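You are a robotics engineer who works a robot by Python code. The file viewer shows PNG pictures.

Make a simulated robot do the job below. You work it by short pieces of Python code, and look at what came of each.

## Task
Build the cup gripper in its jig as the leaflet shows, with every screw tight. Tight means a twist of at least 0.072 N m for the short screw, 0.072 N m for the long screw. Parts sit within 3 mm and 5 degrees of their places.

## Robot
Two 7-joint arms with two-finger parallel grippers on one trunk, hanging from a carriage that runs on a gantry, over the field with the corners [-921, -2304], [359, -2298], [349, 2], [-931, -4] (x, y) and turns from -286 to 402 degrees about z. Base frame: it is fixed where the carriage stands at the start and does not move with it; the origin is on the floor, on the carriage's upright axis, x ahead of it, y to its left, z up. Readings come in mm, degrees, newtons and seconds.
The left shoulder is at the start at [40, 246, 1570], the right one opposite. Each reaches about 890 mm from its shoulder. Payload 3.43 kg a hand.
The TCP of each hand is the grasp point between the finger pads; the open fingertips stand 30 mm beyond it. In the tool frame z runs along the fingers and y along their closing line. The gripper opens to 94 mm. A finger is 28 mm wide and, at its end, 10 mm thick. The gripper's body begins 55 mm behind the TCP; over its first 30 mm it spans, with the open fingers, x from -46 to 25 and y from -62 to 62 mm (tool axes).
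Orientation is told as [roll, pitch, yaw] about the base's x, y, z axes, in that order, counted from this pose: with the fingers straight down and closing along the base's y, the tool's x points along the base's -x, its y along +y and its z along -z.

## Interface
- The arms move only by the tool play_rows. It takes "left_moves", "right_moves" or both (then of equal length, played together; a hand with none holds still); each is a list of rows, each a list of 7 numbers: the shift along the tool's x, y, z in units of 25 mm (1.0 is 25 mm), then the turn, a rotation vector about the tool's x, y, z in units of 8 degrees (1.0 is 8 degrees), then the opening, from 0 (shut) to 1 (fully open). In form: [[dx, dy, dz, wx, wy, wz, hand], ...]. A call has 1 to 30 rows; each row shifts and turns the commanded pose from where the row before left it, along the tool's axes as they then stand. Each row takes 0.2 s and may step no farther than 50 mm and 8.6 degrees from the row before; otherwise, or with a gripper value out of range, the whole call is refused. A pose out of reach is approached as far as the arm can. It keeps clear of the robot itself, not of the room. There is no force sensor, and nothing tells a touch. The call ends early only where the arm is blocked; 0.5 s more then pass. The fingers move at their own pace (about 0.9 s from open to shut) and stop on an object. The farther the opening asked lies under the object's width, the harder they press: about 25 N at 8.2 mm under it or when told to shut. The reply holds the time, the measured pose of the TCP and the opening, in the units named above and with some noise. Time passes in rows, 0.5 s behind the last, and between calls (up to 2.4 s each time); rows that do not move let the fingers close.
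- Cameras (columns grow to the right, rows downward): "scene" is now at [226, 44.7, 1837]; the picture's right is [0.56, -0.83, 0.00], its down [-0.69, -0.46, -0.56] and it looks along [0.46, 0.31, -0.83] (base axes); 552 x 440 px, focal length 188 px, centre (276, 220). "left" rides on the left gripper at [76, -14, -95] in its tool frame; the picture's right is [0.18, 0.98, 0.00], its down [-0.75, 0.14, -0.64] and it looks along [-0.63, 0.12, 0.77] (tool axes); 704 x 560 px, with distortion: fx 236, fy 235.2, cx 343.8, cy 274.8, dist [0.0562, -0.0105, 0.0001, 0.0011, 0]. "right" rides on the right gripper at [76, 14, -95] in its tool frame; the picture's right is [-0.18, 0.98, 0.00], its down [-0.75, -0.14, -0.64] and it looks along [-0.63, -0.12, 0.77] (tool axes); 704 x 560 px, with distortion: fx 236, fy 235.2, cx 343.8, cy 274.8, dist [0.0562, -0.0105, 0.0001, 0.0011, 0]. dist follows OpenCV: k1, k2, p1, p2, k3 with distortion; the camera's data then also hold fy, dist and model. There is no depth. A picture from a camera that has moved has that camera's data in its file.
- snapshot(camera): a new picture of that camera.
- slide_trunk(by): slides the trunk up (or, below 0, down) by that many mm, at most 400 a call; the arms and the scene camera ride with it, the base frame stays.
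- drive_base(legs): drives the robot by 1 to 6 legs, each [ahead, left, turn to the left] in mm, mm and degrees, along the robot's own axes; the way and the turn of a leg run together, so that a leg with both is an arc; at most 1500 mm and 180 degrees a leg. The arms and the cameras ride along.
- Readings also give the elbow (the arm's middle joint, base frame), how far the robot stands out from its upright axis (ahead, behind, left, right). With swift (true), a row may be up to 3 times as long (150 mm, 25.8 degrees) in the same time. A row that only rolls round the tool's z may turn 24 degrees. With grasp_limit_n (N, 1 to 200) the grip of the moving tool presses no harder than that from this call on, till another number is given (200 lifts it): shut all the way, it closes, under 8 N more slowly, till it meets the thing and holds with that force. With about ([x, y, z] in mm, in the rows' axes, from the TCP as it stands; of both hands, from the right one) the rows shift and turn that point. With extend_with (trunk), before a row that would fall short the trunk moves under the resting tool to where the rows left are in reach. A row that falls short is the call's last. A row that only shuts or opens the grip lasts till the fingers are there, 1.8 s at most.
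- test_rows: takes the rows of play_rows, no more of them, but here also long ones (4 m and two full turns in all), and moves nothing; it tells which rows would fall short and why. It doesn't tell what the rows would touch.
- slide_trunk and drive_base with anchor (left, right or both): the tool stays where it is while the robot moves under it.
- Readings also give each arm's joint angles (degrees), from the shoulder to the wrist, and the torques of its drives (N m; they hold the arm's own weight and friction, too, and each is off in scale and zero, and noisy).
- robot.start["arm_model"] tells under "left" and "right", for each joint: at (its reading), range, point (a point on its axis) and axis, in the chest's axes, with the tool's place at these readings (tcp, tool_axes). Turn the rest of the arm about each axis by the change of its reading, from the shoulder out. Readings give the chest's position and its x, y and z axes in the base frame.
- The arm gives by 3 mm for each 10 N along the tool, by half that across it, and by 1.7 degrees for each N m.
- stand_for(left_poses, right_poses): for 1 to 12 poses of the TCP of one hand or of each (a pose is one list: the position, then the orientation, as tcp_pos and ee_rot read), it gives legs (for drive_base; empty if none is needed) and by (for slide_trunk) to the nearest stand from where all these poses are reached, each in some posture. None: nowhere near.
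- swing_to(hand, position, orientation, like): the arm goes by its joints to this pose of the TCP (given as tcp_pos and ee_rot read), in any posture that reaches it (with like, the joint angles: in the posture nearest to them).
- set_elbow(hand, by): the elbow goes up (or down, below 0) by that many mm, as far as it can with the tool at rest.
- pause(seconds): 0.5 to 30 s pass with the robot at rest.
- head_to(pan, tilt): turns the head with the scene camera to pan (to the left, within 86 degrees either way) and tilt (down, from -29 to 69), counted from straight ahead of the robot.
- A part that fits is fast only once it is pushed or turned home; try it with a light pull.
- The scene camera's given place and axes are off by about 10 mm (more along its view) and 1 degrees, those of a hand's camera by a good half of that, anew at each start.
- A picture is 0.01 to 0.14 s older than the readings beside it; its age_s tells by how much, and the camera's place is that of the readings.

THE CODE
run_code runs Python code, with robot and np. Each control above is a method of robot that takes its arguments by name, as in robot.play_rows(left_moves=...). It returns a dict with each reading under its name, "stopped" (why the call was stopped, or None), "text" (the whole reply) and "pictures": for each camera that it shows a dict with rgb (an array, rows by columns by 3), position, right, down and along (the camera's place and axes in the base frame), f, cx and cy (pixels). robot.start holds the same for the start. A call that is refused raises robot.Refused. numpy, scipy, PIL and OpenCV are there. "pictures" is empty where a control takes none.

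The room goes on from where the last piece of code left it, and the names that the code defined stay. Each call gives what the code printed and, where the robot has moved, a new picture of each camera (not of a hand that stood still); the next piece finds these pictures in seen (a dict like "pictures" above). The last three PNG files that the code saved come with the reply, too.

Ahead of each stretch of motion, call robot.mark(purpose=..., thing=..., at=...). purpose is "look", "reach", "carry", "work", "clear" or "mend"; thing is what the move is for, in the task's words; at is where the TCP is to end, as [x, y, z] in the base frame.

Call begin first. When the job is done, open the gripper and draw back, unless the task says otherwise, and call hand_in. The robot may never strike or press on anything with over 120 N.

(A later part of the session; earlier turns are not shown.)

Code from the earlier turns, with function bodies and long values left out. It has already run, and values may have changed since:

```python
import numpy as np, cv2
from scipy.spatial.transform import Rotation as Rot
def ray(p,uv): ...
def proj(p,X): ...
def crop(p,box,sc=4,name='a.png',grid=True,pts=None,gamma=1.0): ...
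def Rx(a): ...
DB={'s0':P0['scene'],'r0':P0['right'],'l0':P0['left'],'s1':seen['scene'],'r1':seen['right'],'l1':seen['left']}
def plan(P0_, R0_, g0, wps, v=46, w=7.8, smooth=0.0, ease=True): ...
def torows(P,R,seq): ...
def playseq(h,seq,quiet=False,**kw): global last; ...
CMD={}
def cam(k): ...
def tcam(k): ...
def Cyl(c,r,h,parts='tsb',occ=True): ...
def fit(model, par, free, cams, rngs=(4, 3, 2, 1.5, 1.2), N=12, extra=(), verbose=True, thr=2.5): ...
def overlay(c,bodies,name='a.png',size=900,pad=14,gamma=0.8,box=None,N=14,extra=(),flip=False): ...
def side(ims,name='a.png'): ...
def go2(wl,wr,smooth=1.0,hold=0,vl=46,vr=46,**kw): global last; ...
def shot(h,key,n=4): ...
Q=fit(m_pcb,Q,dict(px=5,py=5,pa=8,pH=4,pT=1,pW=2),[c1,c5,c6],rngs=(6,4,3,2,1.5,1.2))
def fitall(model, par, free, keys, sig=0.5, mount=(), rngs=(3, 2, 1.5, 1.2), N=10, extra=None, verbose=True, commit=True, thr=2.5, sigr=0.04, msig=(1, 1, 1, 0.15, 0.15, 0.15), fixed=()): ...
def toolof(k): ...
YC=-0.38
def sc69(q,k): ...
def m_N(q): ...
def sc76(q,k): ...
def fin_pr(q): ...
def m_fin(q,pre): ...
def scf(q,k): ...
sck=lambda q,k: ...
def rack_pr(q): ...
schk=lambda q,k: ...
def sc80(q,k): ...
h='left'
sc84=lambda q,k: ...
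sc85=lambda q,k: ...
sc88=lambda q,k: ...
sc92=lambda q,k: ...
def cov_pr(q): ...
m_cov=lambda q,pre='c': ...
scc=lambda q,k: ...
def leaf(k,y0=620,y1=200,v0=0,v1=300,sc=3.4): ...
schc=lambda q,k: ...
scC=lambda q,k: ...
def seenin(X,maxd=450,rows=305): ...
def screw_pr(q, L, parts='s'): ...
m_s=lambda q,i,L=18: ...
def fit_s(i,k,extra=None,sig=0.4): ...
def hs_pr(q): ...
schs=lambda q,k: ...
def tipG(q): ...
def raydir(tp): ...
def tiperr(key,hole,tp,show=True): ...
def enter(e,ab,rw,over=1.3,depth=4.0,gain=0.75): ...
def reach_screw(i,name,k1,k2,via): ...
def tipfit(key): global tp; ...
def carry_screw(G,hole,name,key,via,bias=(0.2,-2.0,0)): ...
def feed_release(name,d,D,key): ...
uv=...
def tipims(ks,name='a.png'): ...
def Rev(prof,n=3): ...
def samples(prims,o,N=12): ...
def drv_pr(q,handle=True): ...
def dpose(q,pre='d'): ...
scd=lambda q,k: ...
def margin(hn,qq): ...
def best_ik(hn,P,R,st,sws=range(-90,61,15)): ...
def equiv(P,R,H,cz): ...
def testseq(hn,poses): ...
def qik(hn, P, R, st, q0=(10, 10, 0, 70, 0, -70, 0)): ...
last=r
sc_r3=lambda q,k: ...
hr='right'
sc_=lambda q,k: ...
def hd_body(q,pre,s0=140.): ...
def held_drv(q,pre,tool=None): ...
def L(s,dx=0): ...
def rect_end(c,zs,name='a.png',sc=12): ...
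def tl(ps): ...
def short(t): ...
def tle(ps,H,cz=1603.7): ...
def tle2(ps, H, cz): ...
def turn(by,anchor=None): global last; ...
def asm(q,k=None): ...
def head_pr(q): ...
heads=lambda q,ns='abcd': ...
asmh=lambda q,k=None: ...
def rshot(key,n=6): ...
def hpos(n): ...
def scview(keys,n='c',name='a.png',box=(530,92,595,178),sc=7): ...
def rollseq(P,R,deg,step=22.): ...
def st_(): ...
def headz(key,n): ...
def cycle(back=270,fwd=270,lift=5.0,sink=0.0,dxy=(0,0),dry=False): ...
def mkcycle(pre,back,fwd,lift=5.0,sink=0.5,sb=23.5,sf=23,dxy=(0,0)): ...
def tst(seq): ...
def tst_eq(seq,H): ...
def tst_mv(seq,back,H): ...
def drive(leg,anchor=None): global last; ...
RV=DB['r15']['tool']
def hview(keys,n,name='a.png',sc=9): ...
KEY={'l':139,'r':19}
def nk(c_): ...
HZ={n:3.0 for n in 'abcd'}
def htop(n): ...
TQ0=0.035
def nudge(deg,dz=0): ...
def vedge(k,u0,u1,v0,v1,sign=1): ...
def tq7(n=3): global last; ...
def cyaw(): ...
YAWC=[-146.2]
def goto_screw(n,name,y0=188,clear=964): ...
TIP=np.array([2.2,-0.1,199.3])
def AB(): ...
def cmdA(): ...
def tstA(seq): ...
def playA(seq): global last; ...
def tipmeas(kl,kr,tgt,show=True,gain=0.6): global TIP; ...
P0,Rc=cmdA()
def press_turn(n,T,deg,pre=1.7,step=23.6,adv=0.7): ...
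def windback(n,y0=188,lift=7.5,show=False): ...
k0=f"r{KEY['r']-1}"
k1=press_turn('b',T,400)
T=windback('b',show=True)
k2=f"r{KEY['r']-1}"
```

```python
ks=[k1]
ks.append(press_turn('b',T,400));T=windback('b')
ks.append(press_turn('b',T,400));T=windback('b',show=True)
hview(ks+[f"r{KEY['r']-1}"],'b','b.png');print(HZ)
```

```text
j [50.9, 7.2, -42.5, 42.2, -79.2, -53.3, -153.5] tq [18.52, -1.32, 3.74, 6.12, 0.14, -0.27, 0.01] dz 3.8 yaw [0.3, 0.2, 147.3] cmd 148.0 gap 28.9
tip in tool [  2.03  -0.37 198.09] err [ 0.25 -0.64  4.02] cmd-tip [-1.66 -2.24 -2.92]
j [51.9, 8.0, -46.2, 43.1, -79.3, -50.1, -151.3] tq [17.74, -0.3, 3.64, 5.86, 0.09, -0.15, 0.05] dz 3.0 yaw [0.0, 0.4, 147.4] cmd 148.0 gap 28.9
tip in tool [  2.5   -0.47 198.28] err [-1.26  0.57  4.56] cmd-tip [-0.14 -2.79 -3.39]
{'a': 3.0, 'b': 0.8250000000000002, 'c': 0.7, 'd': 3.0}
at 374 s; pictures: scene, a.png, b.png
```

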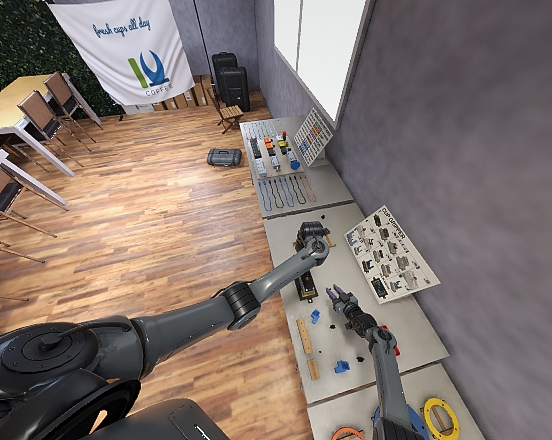

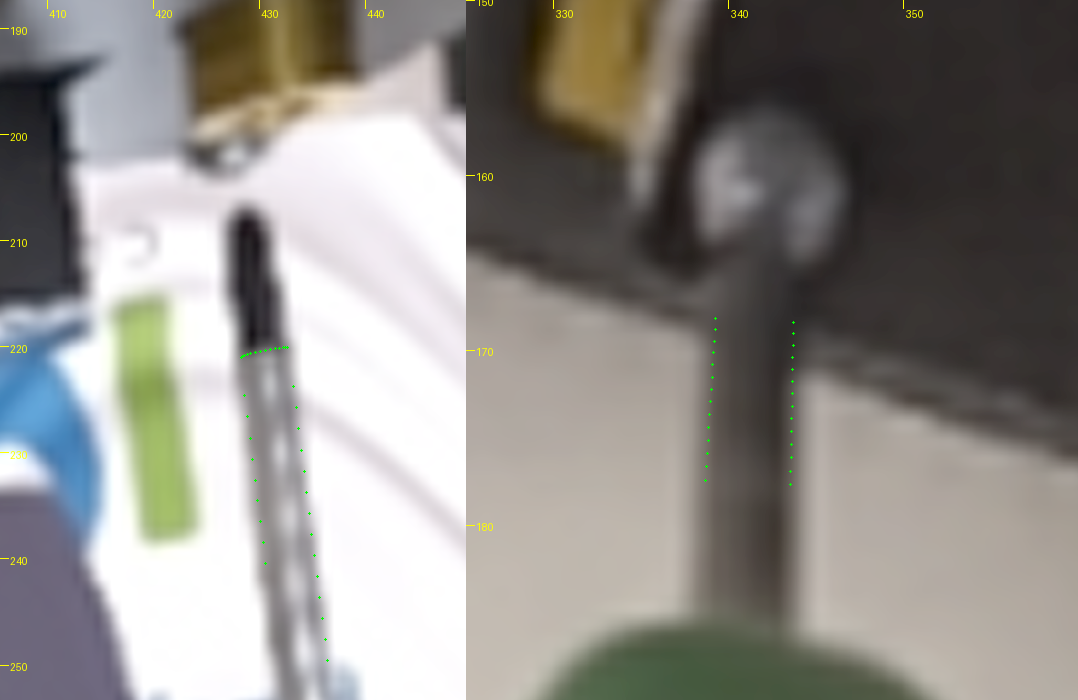

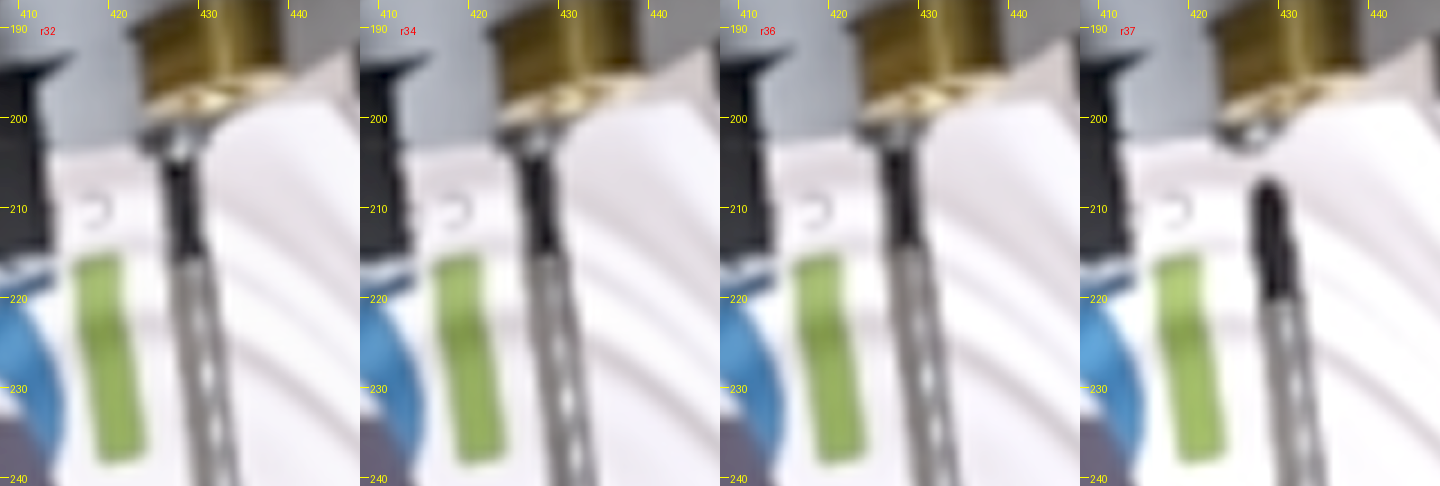

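```python
def nudge(deg,dz=0):
    P0,Rc=cmdA();playA(rollseq(P0+[0,0,dz],Rc,deg,23.6 if dz==0 else 8));YAWC[0]-=deg
    tq=last['left_joint torques']
    print('yaw %.0f tq7 %.2f tq5 %.2f tq6 %.2f tq4 %.1f dz %.1f gap %.1f'%(YAWC[0],tq[6],tq[4],tq[5],tq[3],last['left_tcp_pos'][2]-CMD[h][0][2],last['left_finger_gap']),last['left_joint angles'][4:])
    return TQ0-tq[6]
def finish(n,T,first=354,ymin=-216,pre=3.2):
    k=press_turn(n,T,first,pre=pre);t=TQ0-last['left_joint torques'][6];got=t>0.06
    while YAWC[0]-23>=ymin:
        t=nudge(23)
        if t>0.06 and got: break
        got=t>0.06
    return k,got
k,got=finish('b',T)
tw=tq7(2) if got else 0
k2=nk('r');rshot(k2);hview([ks[-1],k,k2],'b','b.png')
```

```text
j [48.0, 5.6, -34.6, 42.8, -78.2, -60.5, -111.2] tq [17.75, -0.28, 2.79, 6.91, 0.25, -0.48, -0.01] dz 6.0 yaw [0.5, 0.2, -165.9] cmd -166.0 gap 28.9
yaw -189 tq7 -0.09 tq5 0.23 tq6 -0.51 tq4 5.7 dz 5.4 gap 28.9 [-78.5, -54.3, -131.3]
yaw -212 tq7 -0.10 tq5 0.44 tq6 -0.69 tq4 5.9 dz 5.1 gap 28.9 [-78.5, -48.6, -151.5]
tq7 [-0.1, -0.08, -0.08] twist ~0.122
at 380 s; pictures: scene, left, b.png
```

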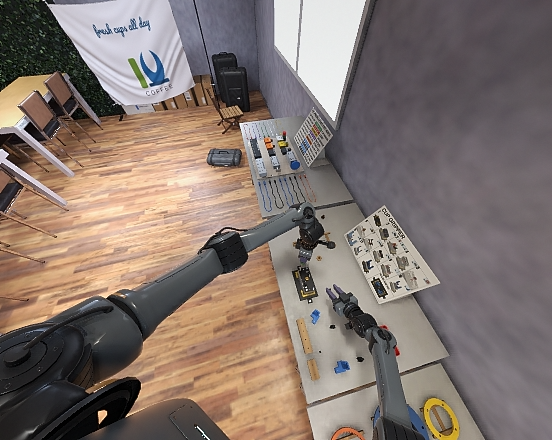

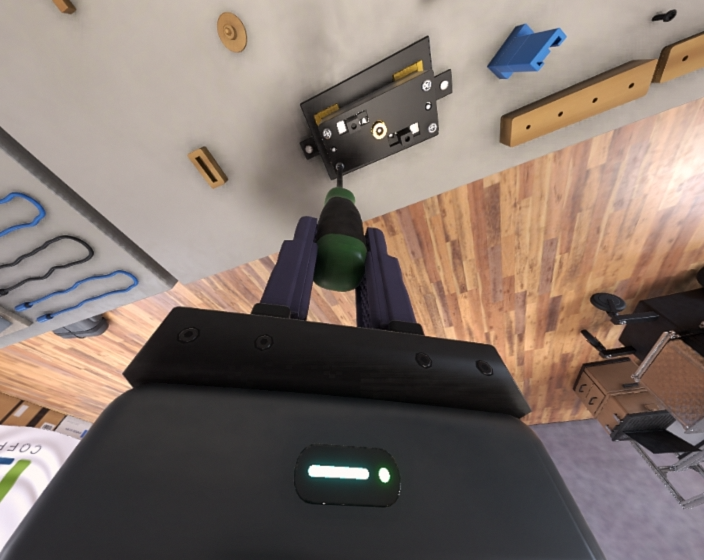

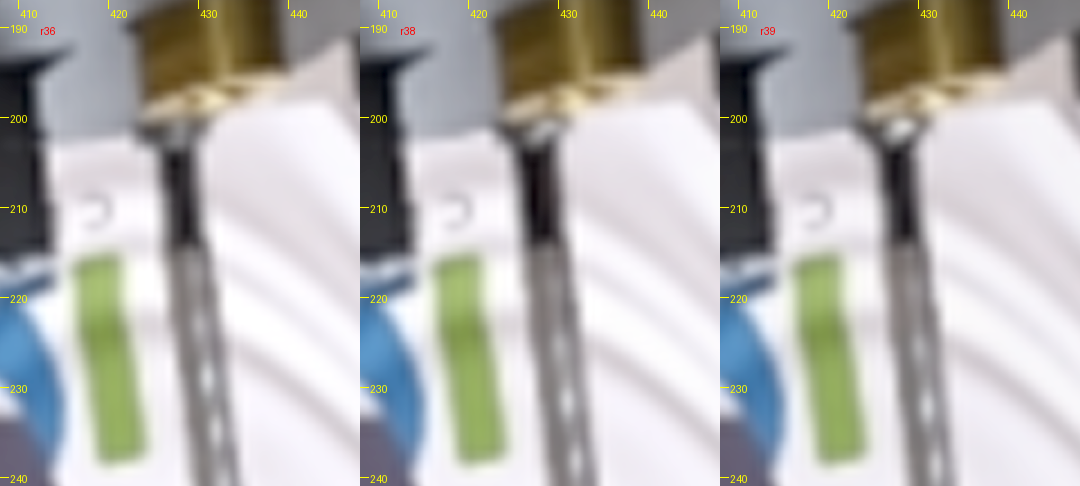

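```python
HZ['b']=0;HZ['c']=0;Q['hb_z']=Q['hc_z']=Q['Cz']
def goto_screw(n,name,y0=188,clear=964):
    P0,Rc=cmdA();tg=htop(n)+[0,0,TIP[2]+3.8]+[-0.9,-2.3,-3.0]
    robot.mark(purpose='work',thing=name,at=[float(x) for x in htop(n)+[0,0,TIP[2]-2]])
    zc=clear+TIP[2]-3.0
    seq=plan(P0,Rc,0,[(np.r_[P0[:2],zc-3],Rc,0,15),(np.r_[P0[:2]*0.8+tg[:2]*0.2,zc],Rc,0,30),(np.r_[P0[:2]*0.1+tg[:2]*0.9,zc],Rc,0,40),(tg,Rc,0,20)],smooth=0.5)
    seq+=rollseq(tg,Rc,-(y0-YAWC[0]),23.6);seq+=[seq[-1]]
    playA(seq);YAWC[0]=y0;st_()
    return tipmeas(nk('l'),nk('r'),htop(n),show=True,gain=0.9)
HZ['a']=3.1
T=goto_screw('a','third long screw',clear=948)
```

```text
j [40.9, -17.9, -8.1, 41.6, 59.2, -80.9, 103.8] tq [19.29, -7.97, -1.5, 9.81, -0.14, -0.11, 0.01] dz 4.7 yaw [0.3, -0.3, -172.1] cmd -172.0 gap 28.9
tip in tool [  2.33  -2.31 199.3 ] err [-0.73  0.42  6.14] cmd-tip [-0.41 -1.04 -5.34]
at 385 s; pictures: scene, left, a.png
```

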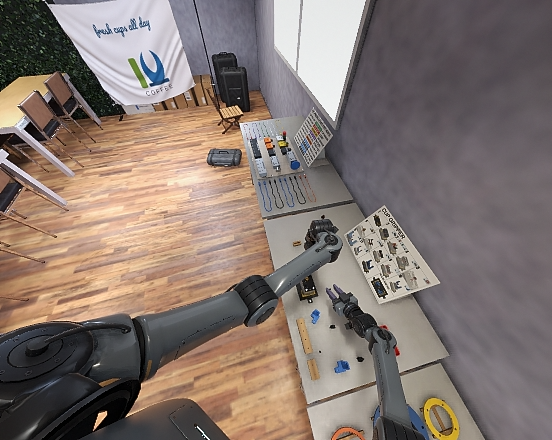

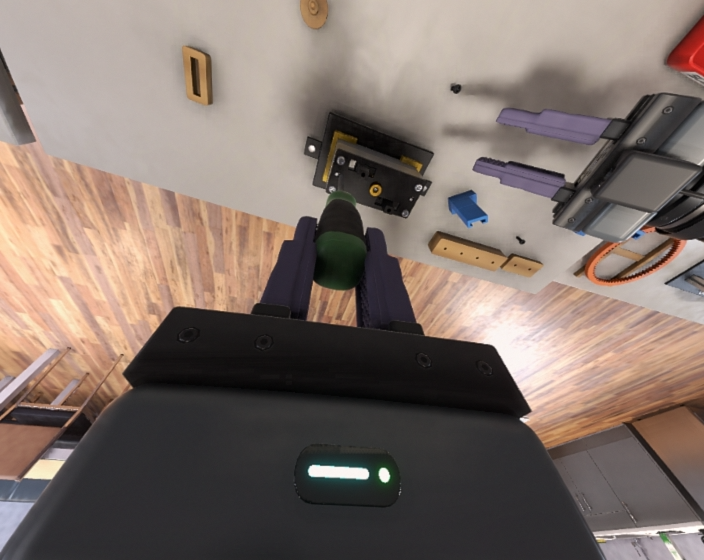

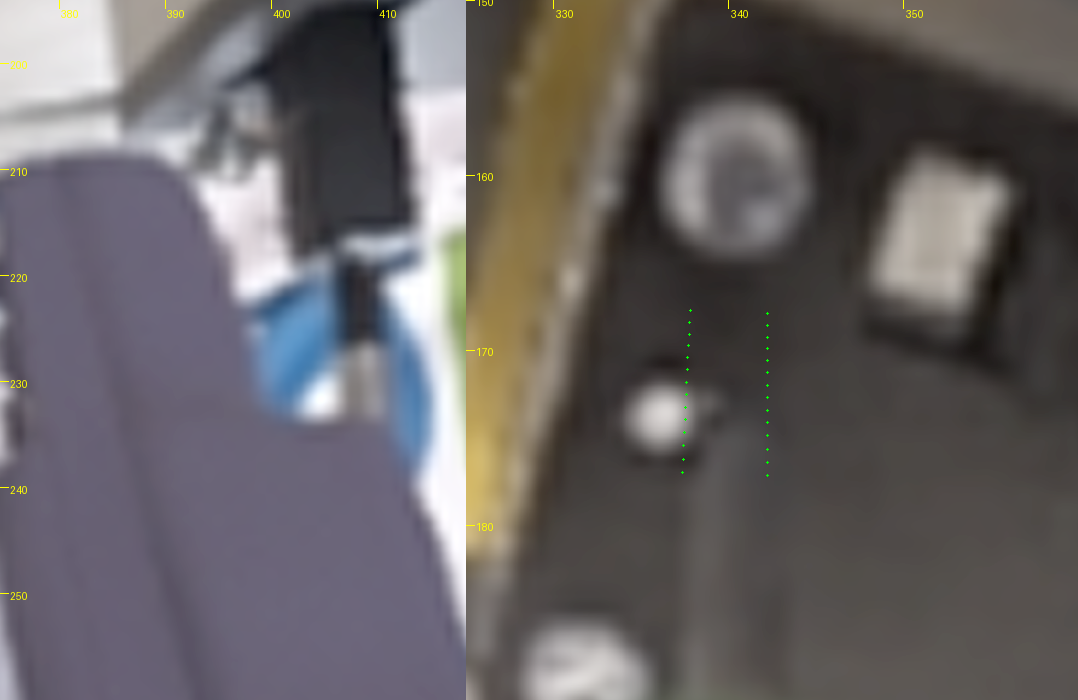

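```python
kl=f"l{KEY['l']-1}";kr=f"r{KEY['r']-1}"
Pt,Rt=toolof(kl);c=cam(kr)
o,v=ray(c,np.array([408.3,226.3]))
for ty in(-1,0,1):
    s=(ty-(Rt.T@(o-Pt))[1])/(Rt.T@v)[1];p=Rt.T@(o+s*v-Pt);print(p,proj(tcam(kl),p))
side([crop(DB[k],(315,150,365,300),6,None,gamma=0.5) for k in('l134',f"l{KEY['l']-2}",kl)],'a.png')
```

```text
[ -7.7   -1.   185.24] [[339.55 175.78]]
[ -7.5    0.   185.15] [[340.44 175.8 ]]
[ -7.29   1.   185.07] [[341.32 175.81]]
at 385 s; pictures: a.png
```

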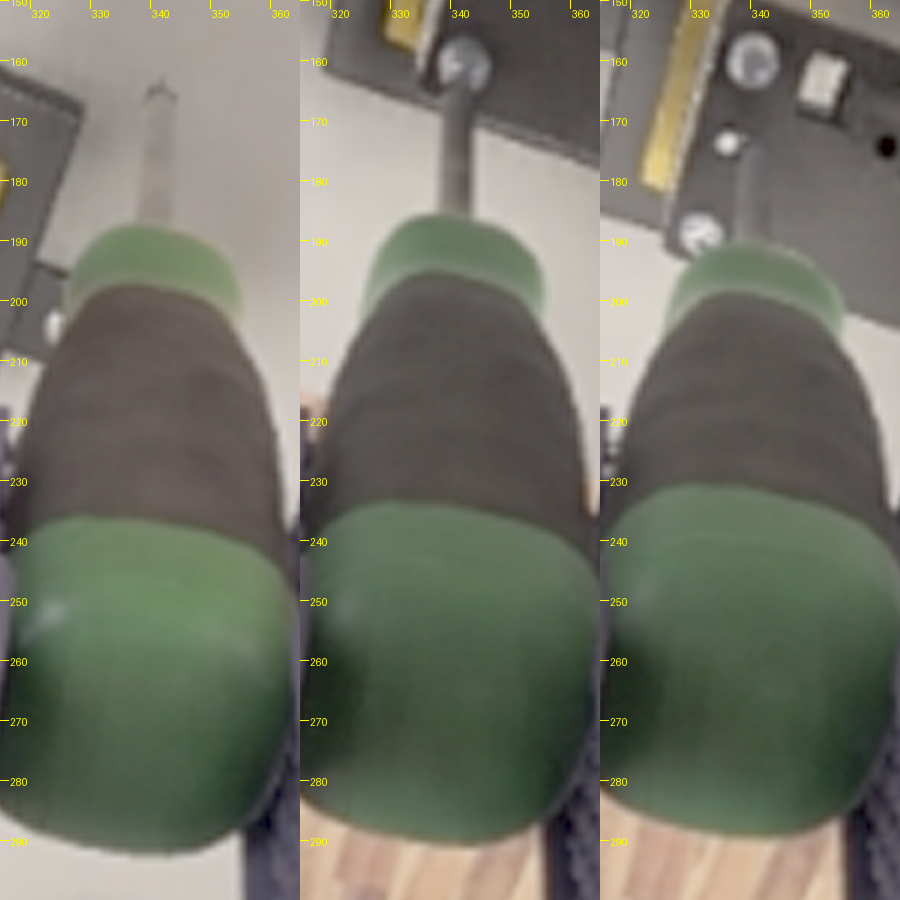

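```python
robot.mark(purpose='mend',thing='screwdriver',at=[674,435,1140])
TIP=np.array([-8.5,0.0,200.1])
T=Pt+Rt@TIP;d=htop('a')+[0,0,3]-T;print(d)
go2([(CMD[h][0]+d,None,0,8)],[(None,None,4)],hold=3)
def rereg():
    global RV
    k=nk('r');shot(hr,k,8);DB[k]['tool']=RV;fitall(asmh,Q,{},[k],sig=3,rngs=(3,2,1.5,1.2),sigr=0.15);RV=DB[k]['tool']
rereg()
T=tipmeas(nk('l'),nk('r'),htop('a'))
```

```text
[11.15  3.34 -2.37]
left t=386.4 stop=None P=[ 675.8  438.1 1140.9] rpy=[0.2, -0.4, -172.4] gap=28.9 dP=[2.4  3.52 3.07] dR=[-0.25  0.37 -0.4 ]
   q=[43.6, -18.8, -4.8, 36.5, 54.1, -77.7, 107.7] tq=[19.1, -7.5, -1.43, 10.07, -0.03, 0.03, 0.03] chestz=1625.7
right t=386.4 stop=None P=[740.4 281.4 991.9] rpy=[0.0, -54.8, 99.7] gap=4.2 dP=[-1.71 -1.52 -0.1 ] dR=[-0.2  -0.03 -0.39]
   q=[24.9, 5.3, -18.8, 32.1, -40.7, -0.4, -14.6] tq=[17.02, 0.22, 1.57, 5.11, -0.42, 0.66, -0.13] chestz=1625.7

   r41 [-0.43 -2.6  -1.77 -0.03 -0.18 -0.06] n 669 med 0.32
tip in tool [ -8.66  -0.74 199.65] err [0.77 0.45 2.25] cmd-tip [-1.35 -0.91 -4.62]
at 386 s; pictures: scene, right, left, a.png
```

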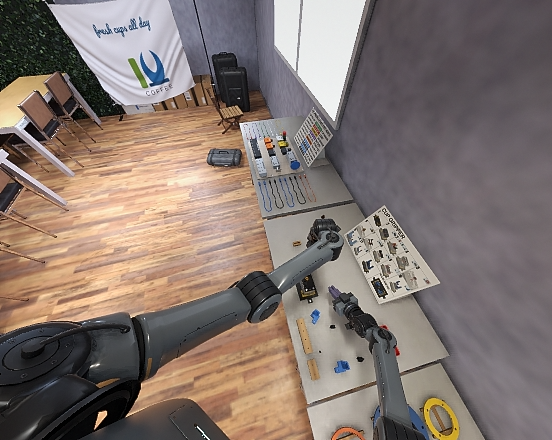

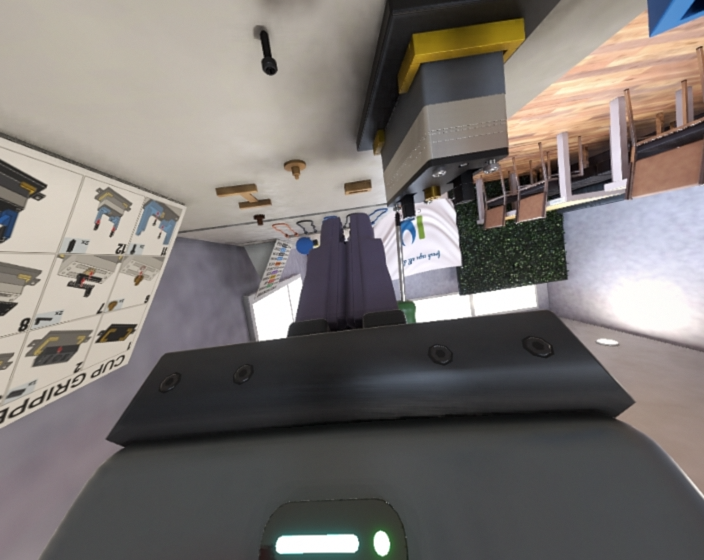

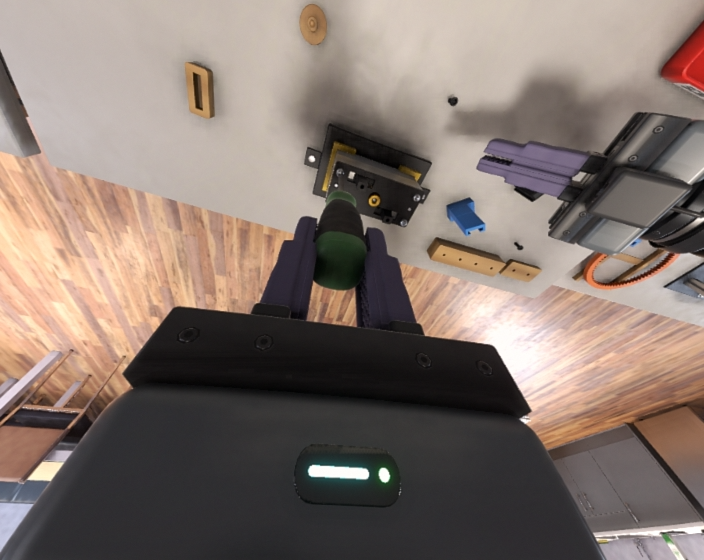

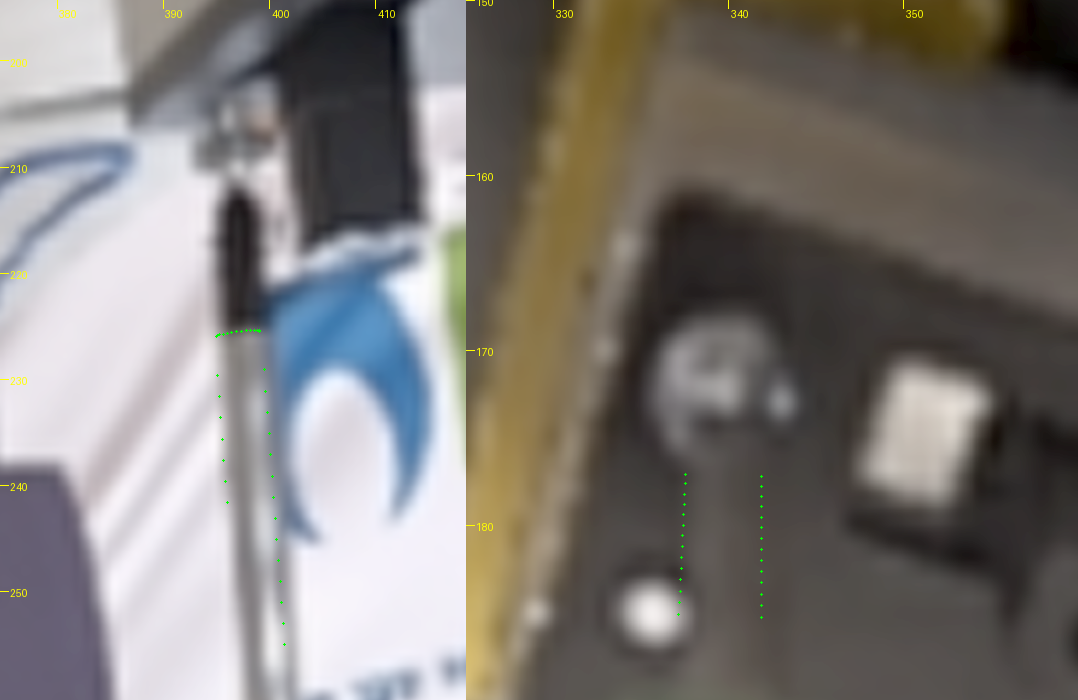

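```python
P0,Rc,g=CMD[h];ex=Rc[:,0]
P1=P0+[-0.3,-0.2,-6.0]
seq=[(P0+[-0.3,-0.2,-2],Rc,0),(P0+[-0.3,-0.2,-4.5],Rc,0),(P1,Rc,0),(P1,Rc,0)]+[(P1-ex*s,Rc,0) for s in(2,5,8,11,13,13,11,10.3)]
playseq(h,seq+[seq[-1]],quiet=True);st_()
kl=nk('l');shot(h,kl,4);fitall(asmh,Q,{},[kl],sig=1.5,sigr=0.08,verbose=0,rngs=(3,2,1.5,1.2));Pt,Rt=toolof(kl)
print('recess in tool',Rt.T@(htop('a')-[0,0,2]-Pt))
k=nk('r');rshot(k)
side([crop(DB[k],(375,192,420,260),10,None,gamma=0.7)]+[crop(DB[k_],(315,150,365,300),4.5,None,gamma=0.5) for k_ in('l134',kl)],'a.png')
```

```text
j [41.0, -18.3, -5.6, 40.4, 56.6, -78.4, 104.8] tq [15.98, -7.18, -0.97, 7.81, 0.03, -0.04, 0.02] dz 5.7 yaw [0.1, 0.2, -172.3] cmd -172.0 gap 28.9
recess in tool [ -1.12   1.58 200.36]
at 389 s; pictures: scene, left, a.png
```

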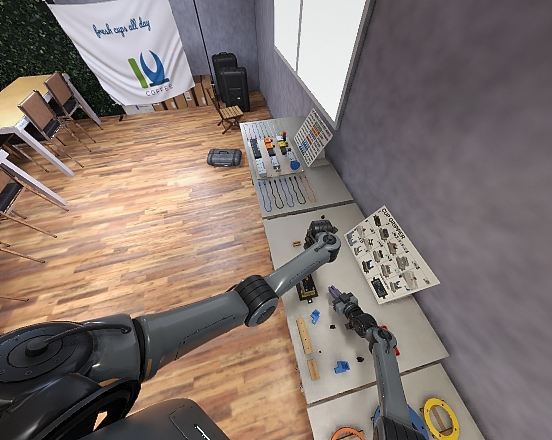

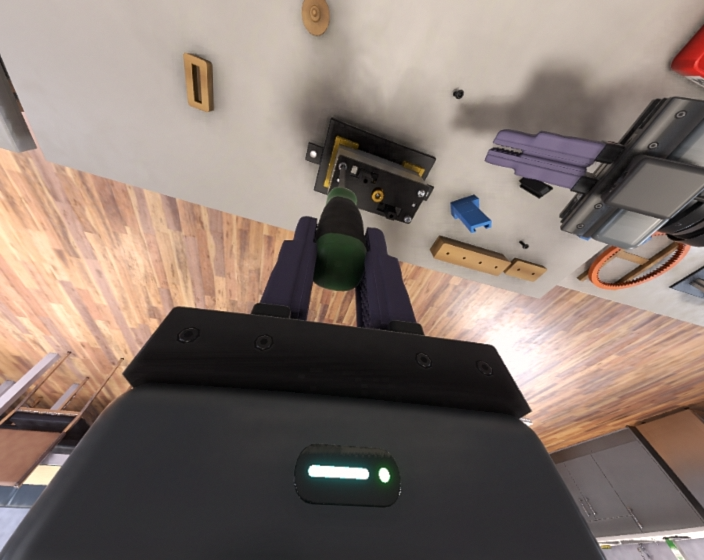

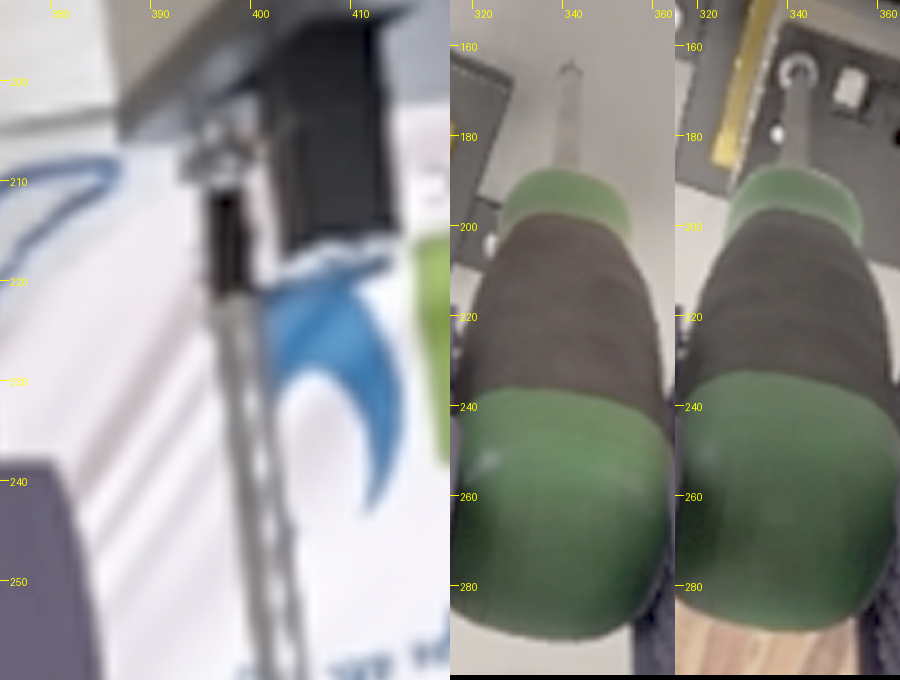

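```python
TIP=np.array([-1.1,1.0,200.0])
robot.mark(purpose='work',thing='third long screw',at=[665.5,434,1137])
P0,Rc=cmdA();playA(rollseq(P0,Rc,400,23.6));YAWC[0]-=400;st_()
k1=nk('r');rshot(k1);HZ['a']-=0.76
def tip_in_recess(n):
    global TIP
    kl=nk('l');shot(h,kl,3);fitall(asmh,Q,{},[kl],sig=1.5,sigr=0.08,verbose=0,rngs=(3,2,1.5,1.2));Pt,Rt=toolof(kl)
    t=Rt.T@(htop(n)-[0,0,2]-Pt);print('   recess in tool',t);return t
def keep_tip(t,gain=1.0):
    global TIP
    TIP=TIP+gain*np.r_[t[:2]-TIP[:2],0]
t=tip_in_recess('a');keep_tip(t,0.7)
T=windback('a',show=True)
hview([k,k1,f"r{KEY['r']-1}"],'a','b.png')
```

```text
j [59.2, 0.3, -50.9, 25.6, -71.0, -44.7, -159.7] tq [18.59, -3.44, 3.18, 5.43, -0.38, 0.42, 0.01] dz 4.4 yaw [0.0, 0.4, 147.4] cmd 148.0 gap 28.9
   recess in tool [  0.07   1.01 199.  ]
tip in tool [  0.77   1.48 199.35] err [-0.43 -1.44  4.31] cmd-tip [-1.67 -1.67 -4.32]
at 397 s; pictures: scene, left, a.png, b.png
```

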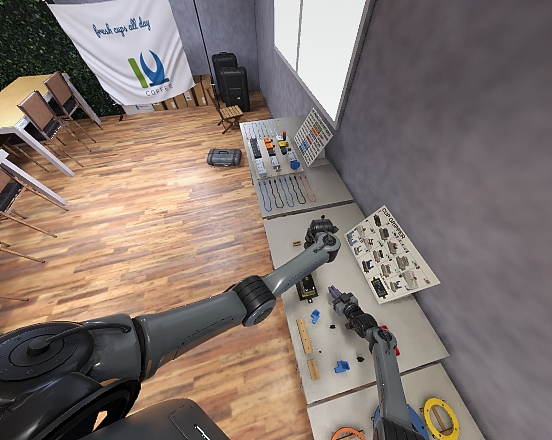

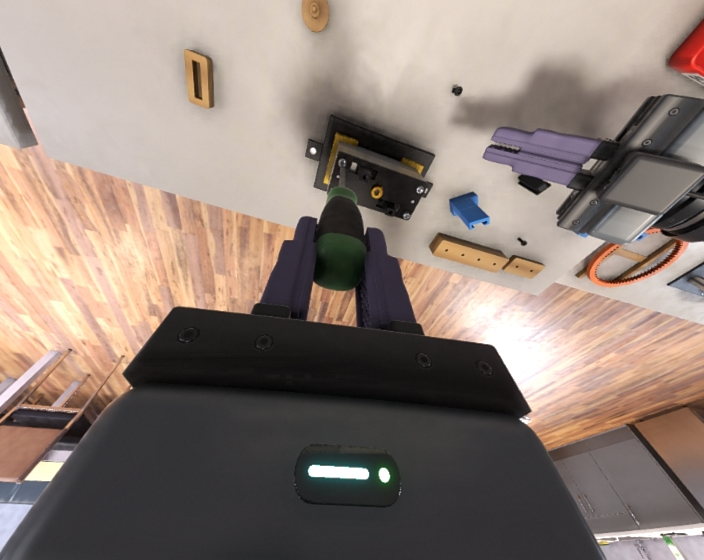

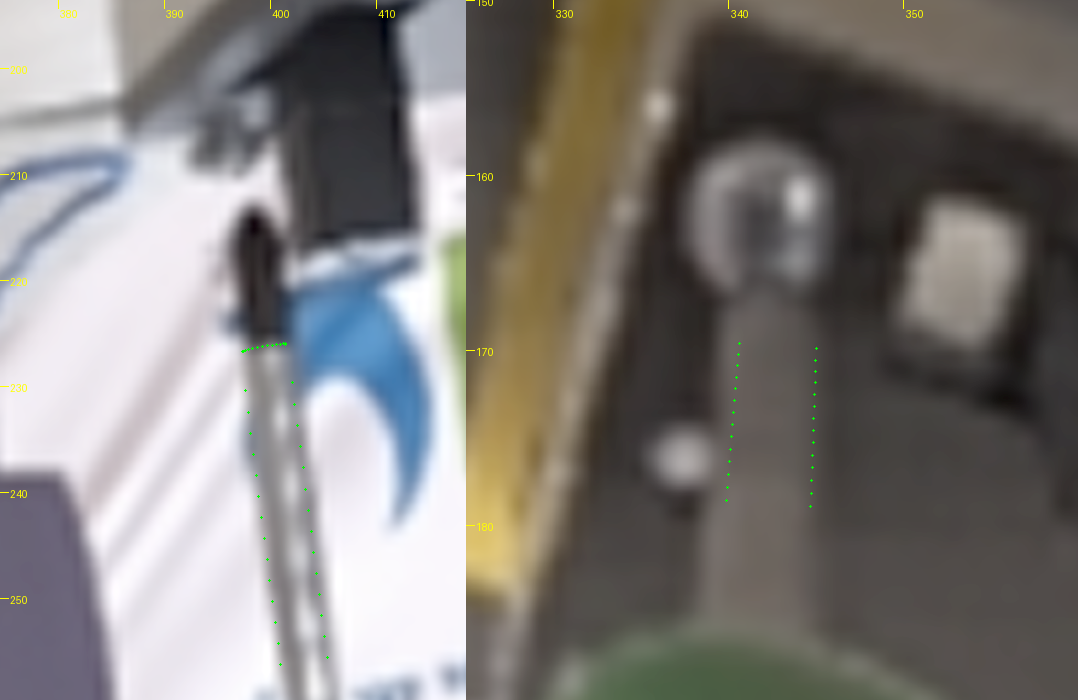

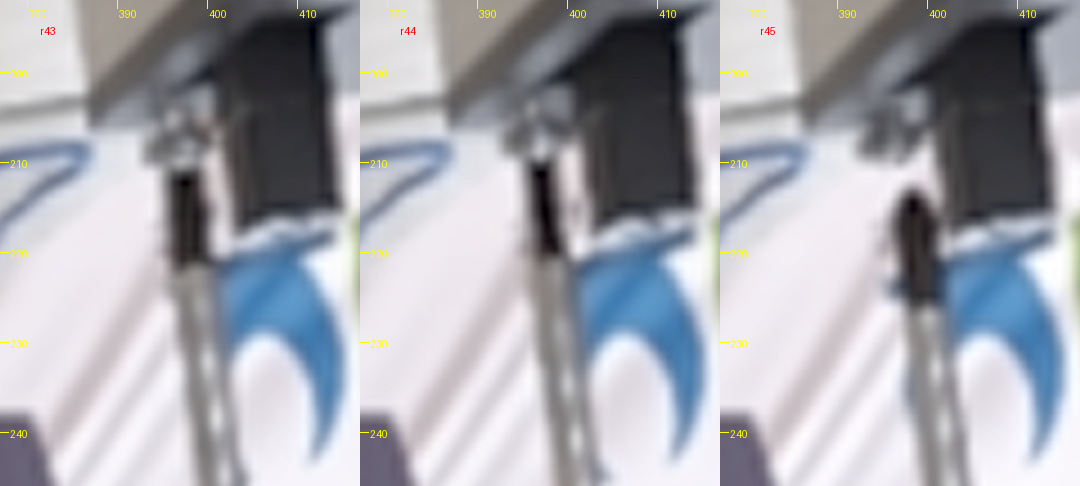

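```python
import inspect
k=press_turn('a',T,400)
t=tip_in_recess('a'); print(TIP)
T=windback('a',show=True)
print(T,HZ)
```

```text
j [60.9, -0.9, -54.1, 22.3, -70.7, -41.6, -159.3] tq [18.1, -1.8, 2.59, 4.93, -0.1, 0.05, 0.04] dz 5.2 yaw [0.3, 0.0, 147.6] cmd 148.0 gap 28.9
   recess in tool [  0.62   1.28 198.97]
[  0.35   1.29 200.  ]
tip in tool [  1.61   2.05 199.53] err [ 2.24 -0.13  3.77] cmd-tip [-3.17 -2.1  -4.  ]
[667.7  433.77 942.35] {'a': 1.5816666666666666, 'b': 0, 'c': 0, 'd': 3.0}
at 406 s; pictures: scene, a.png
```

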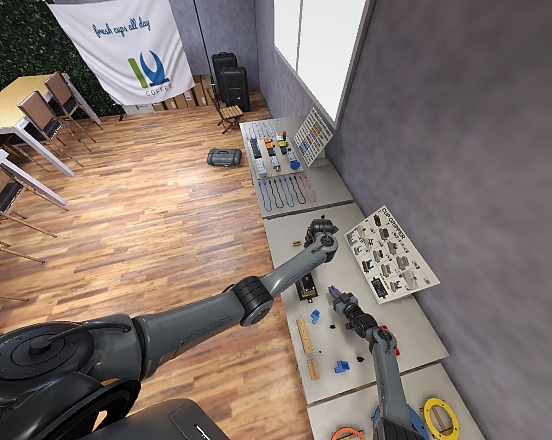

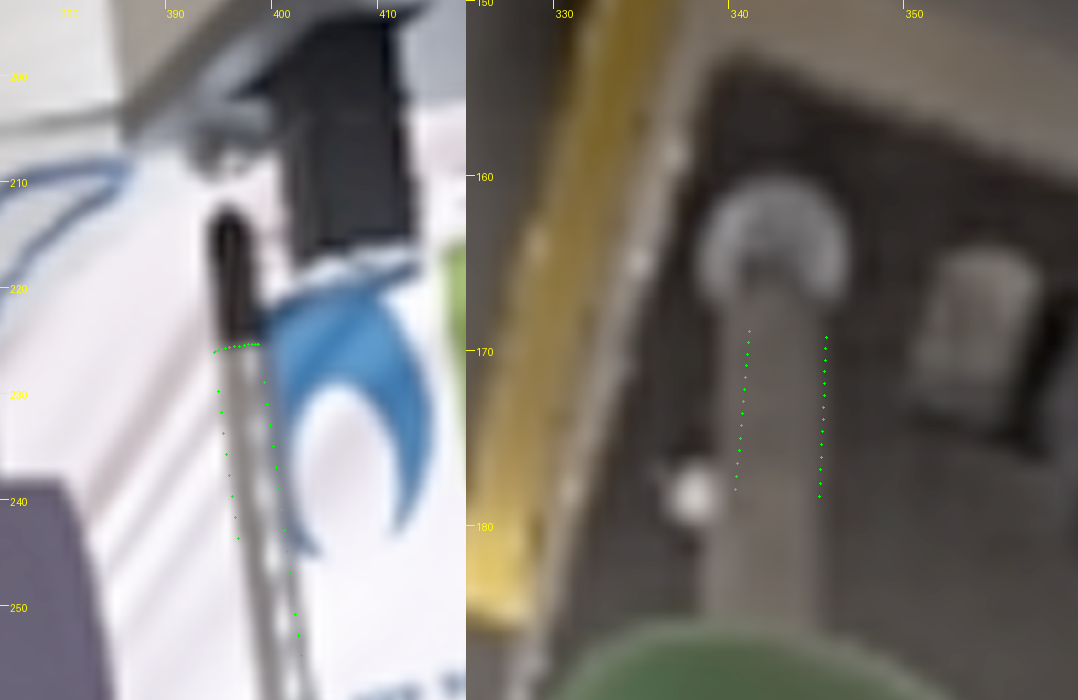

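```python
TIP=np.array([0.55,1.28,200.])
kl='l%d'%KEY['l'];kr='r%d'%KEY['r']
Pt,Rt=toolof(kl);T0=Pt+Rt@TIP;print('T0 err',T0-htop('a'))
c=cam(kr)
def drvbody(Pt,Rt,t):
    a=np.array([0,YC,15.])-t;a/=np.linalg.norm(a);R_=Rot.align_vectors([a],[[0,0,-1]])[0].as_matrix()@Rx(180)
    return Pt+Rt@t,Rt@R_
def mm(t): return [([Rev([(0,0.3),(3,2.0),(18,2.45),(50,2.45)],14)],*drvbody(Pt,Rt,t)),([Cyl((0,0,-3.6),4.9,3.6,'a',True)],htop('a'),np.eye(3))]
uv=proj(c,htop('a'))[0];box=(uv[0]-22,uv[1]-16,uv[0]+22,uv[1]+50)
side([overlay(c,mm(TIP),None,size=700,box=box,gamma=0.7),overlay(cam(kl),mm(TIP),None,size=700,box=(325,150,360,190),gamma=0.7)],'a.png')
```

```text
Traceback (most recent call last):
  File "code218", line 3, in <module>
    Pt,Rt=toolof(kl);T0=Pt+Rt@TIP;print('T0 err',T0-htop('a'))
          ~~~~~~^^^^
  File "code37", line 5, in toolof
    def toolof(k): p=DB[k];return p['tool'] if 'tool' in p else toolpose(p)
                     ~~^^^
KeyError: 'l155'
at 406 s; pictures: none, as the robot has not moved
```

```python
kl='l%d'%(KEY['l']-1);kr='r%d'%(KEY['r']-1)
Pt,Rt=toolof(kl);T0=Pt+Rt@TIP;print('T0 err',T0-htop('a'))
c=cam(kr)
def drvbody(Pt,Rt,t):
    a=np.array([0,YC,15.])-t;a/=np.linalg.norm(a);R_=Rot.align_vectors([a],[[0,0,-1]])[0].as_matrix()@Rx(180)
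    return Pt+Rt@t,Rt@R_
def mm(t): return [([Rev([(0,0.3),(3,2.0),(18,2.45),(50,2.45)],14)],*drvbody(Pt,Rt,t)),([Rev([(-3.6,4.9),(0,4.9)],20)],htop('a'),np.eye(3))]
uv=proj(c,htop('a'))[0];box=(uv[0]-22,uv[1]-16,uv[0]+22,uv[1]+50)
side([overlay(c,mm(TIP),None,size=700,box=box,gamma=0.7),overlay(cam(kl),mm(TIP),None,size=700,box=(325,150,360,190),gamma=0.7)],'a.png')
```

```text
T0 err [1.09 0.49 3.3 ]
(c, r, h, parts='tsb', occ=True)
at 406 s; pictures: a.png
```

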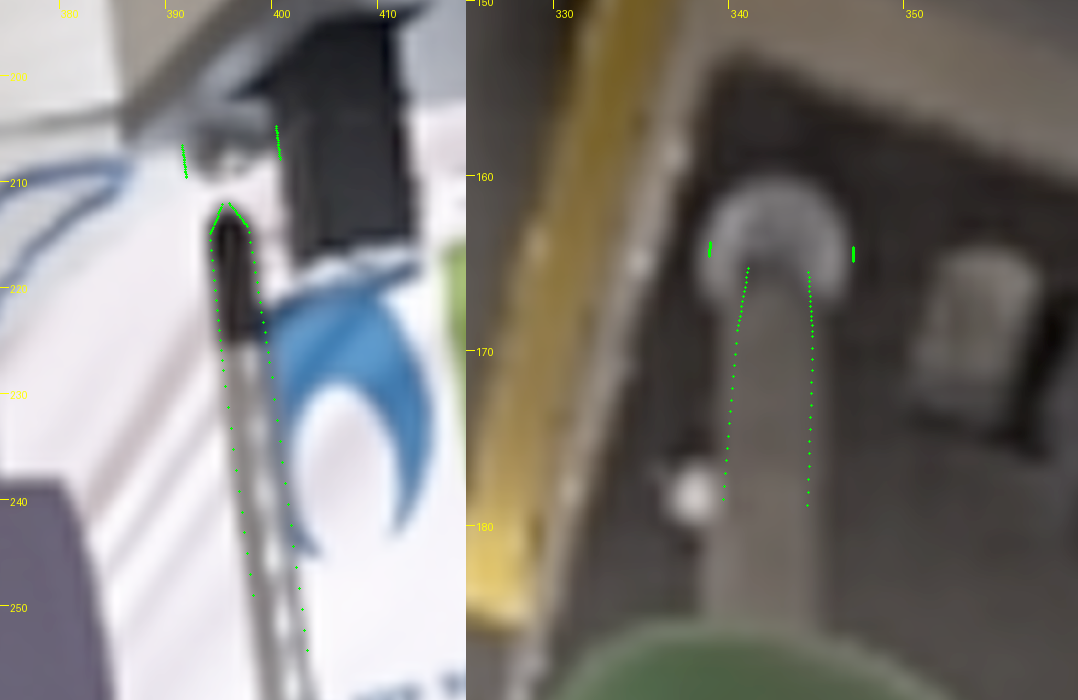

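```python
T=T0+[0,-0.2,0.3]
k=press_turn('a',T,400)
t=tip_in_recess('a'); keep_tip(t,0.7); TIP0=TIP.copy();print(TIP)
T=windback('a',show=True)
Pt,Rt=toolof('l%d'%(KEY['l']-1));print('T0 err',Pt+Rt@TIP0-htop('a'))
print(T,HZ)
```

```text
j [60.6, -0.5, -54.5, 23.1, -70.6, -41.3, -159.2] tq [18.8, -2.98, 2.7, 5.05, -0.21, 0.31, 0.05] dz 3.6 yaw [0.1, 0.0, 147.4] cmd 148.0 gap 28.9
   recess in tool [  1.47   1.44 198.75]
[  1.2    1.39 200.  ]
tip in tool [  2.09   2.31 199.71] err [ 0.6  -1.48  4.91] cmd-tip [-1.97 -1.52 -4.65]
T0 err [-0.41 -0.69  4.62]
[666.06 432.42 942.73] {'a': 0.8233333333333333, 'b': 0, 'c': 0, 'd': 3.0}
at 415 s; pictures: scene, a.png
```

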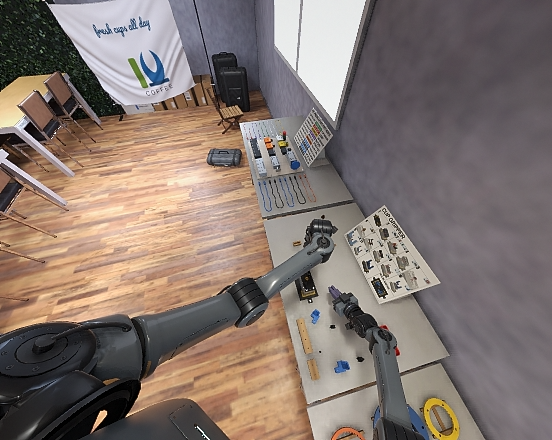

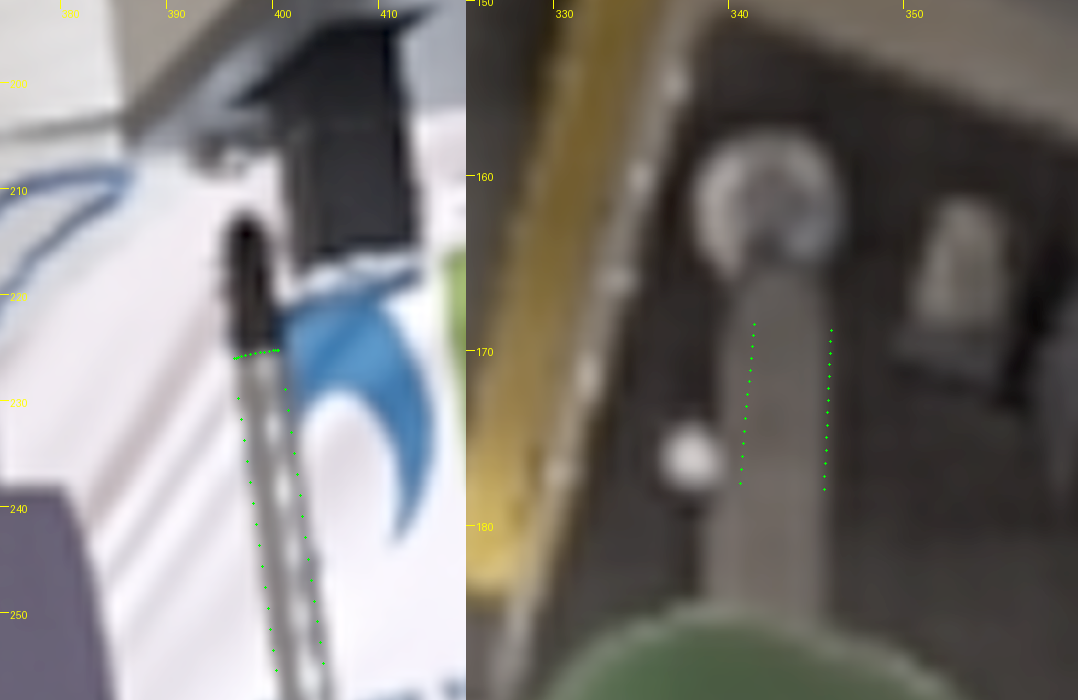

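```python
TIP=TIP0+[0.2,0,0]
T=htop('a')+[-0.1,-0.6,4.75]
k,got=finish('a',T,pre=2.9);print(got,YAWC)
tw=tq7(2)
```

```text
j [59.6, -0.4, -51.0, 23.7, -70.5, -44.4, -114.2] tq [18.34, -0.95, 2.55, 5.39, 0.27, -0.07, 0.03] dz 5.9 yaw [0.4, -0.3, -166.2] cmd -166.0 gap 28.8
yaw -189 tq7 0.01 tq5 0.28 tq6 -0.07 tq4 5.2 dz 5.0 gap 28.8 [-70.5, -39.2, -135.8]
yaw -212 tq7 -0.02 tq5 0.24 tq6 0.22 tq4 4.0 dz 5.0 gap 28.8 [-70.8, -34.2, -156.7]
False [-212]
tq7 [-0.02, -0.01, -0.02] twist ~0.052
at 422 s; pictures: scene, left
```

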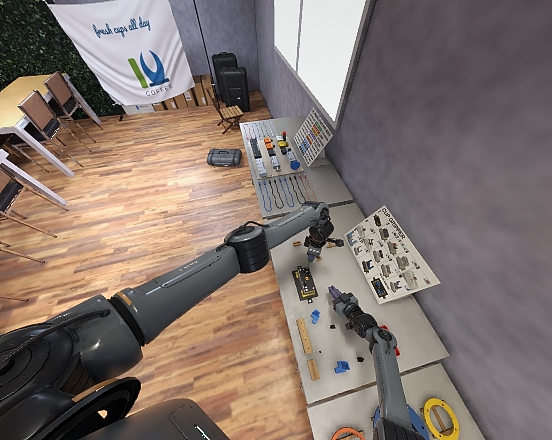

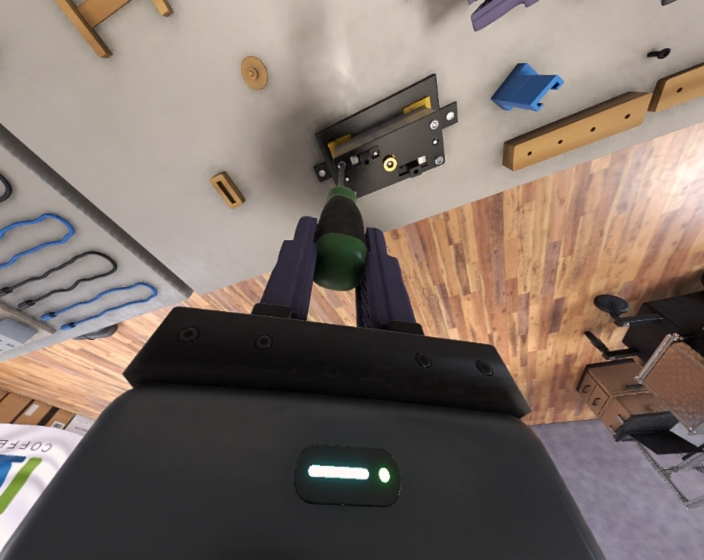

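```python
t=tip_in_recess('a'); keep_tip(t,0.7); TIP0=TIP.copy();print(TIP)
HZ['a']=0;Q['ha_z']=Q['Cz']
T=windback('a',y0=-94,show=True)
Pt,Rt=toolof('l%d'%(KEY['l']-1));print('T0 err',Pt+Rt@TIP0-htop('a'))
```

```text
recess in tool [  0.52  -0.26 199.02]
[  0.79   0.24 200.  ]
tip in tool [ -4.26   0.9  199.76] err [ 0.47 -3.83  3.42] cmd-tip [-1.89  0.1  -4.9 ]
T0 err [0.19 1.25 3.16]
at 423 s; pictures: scene, left, a.png
```

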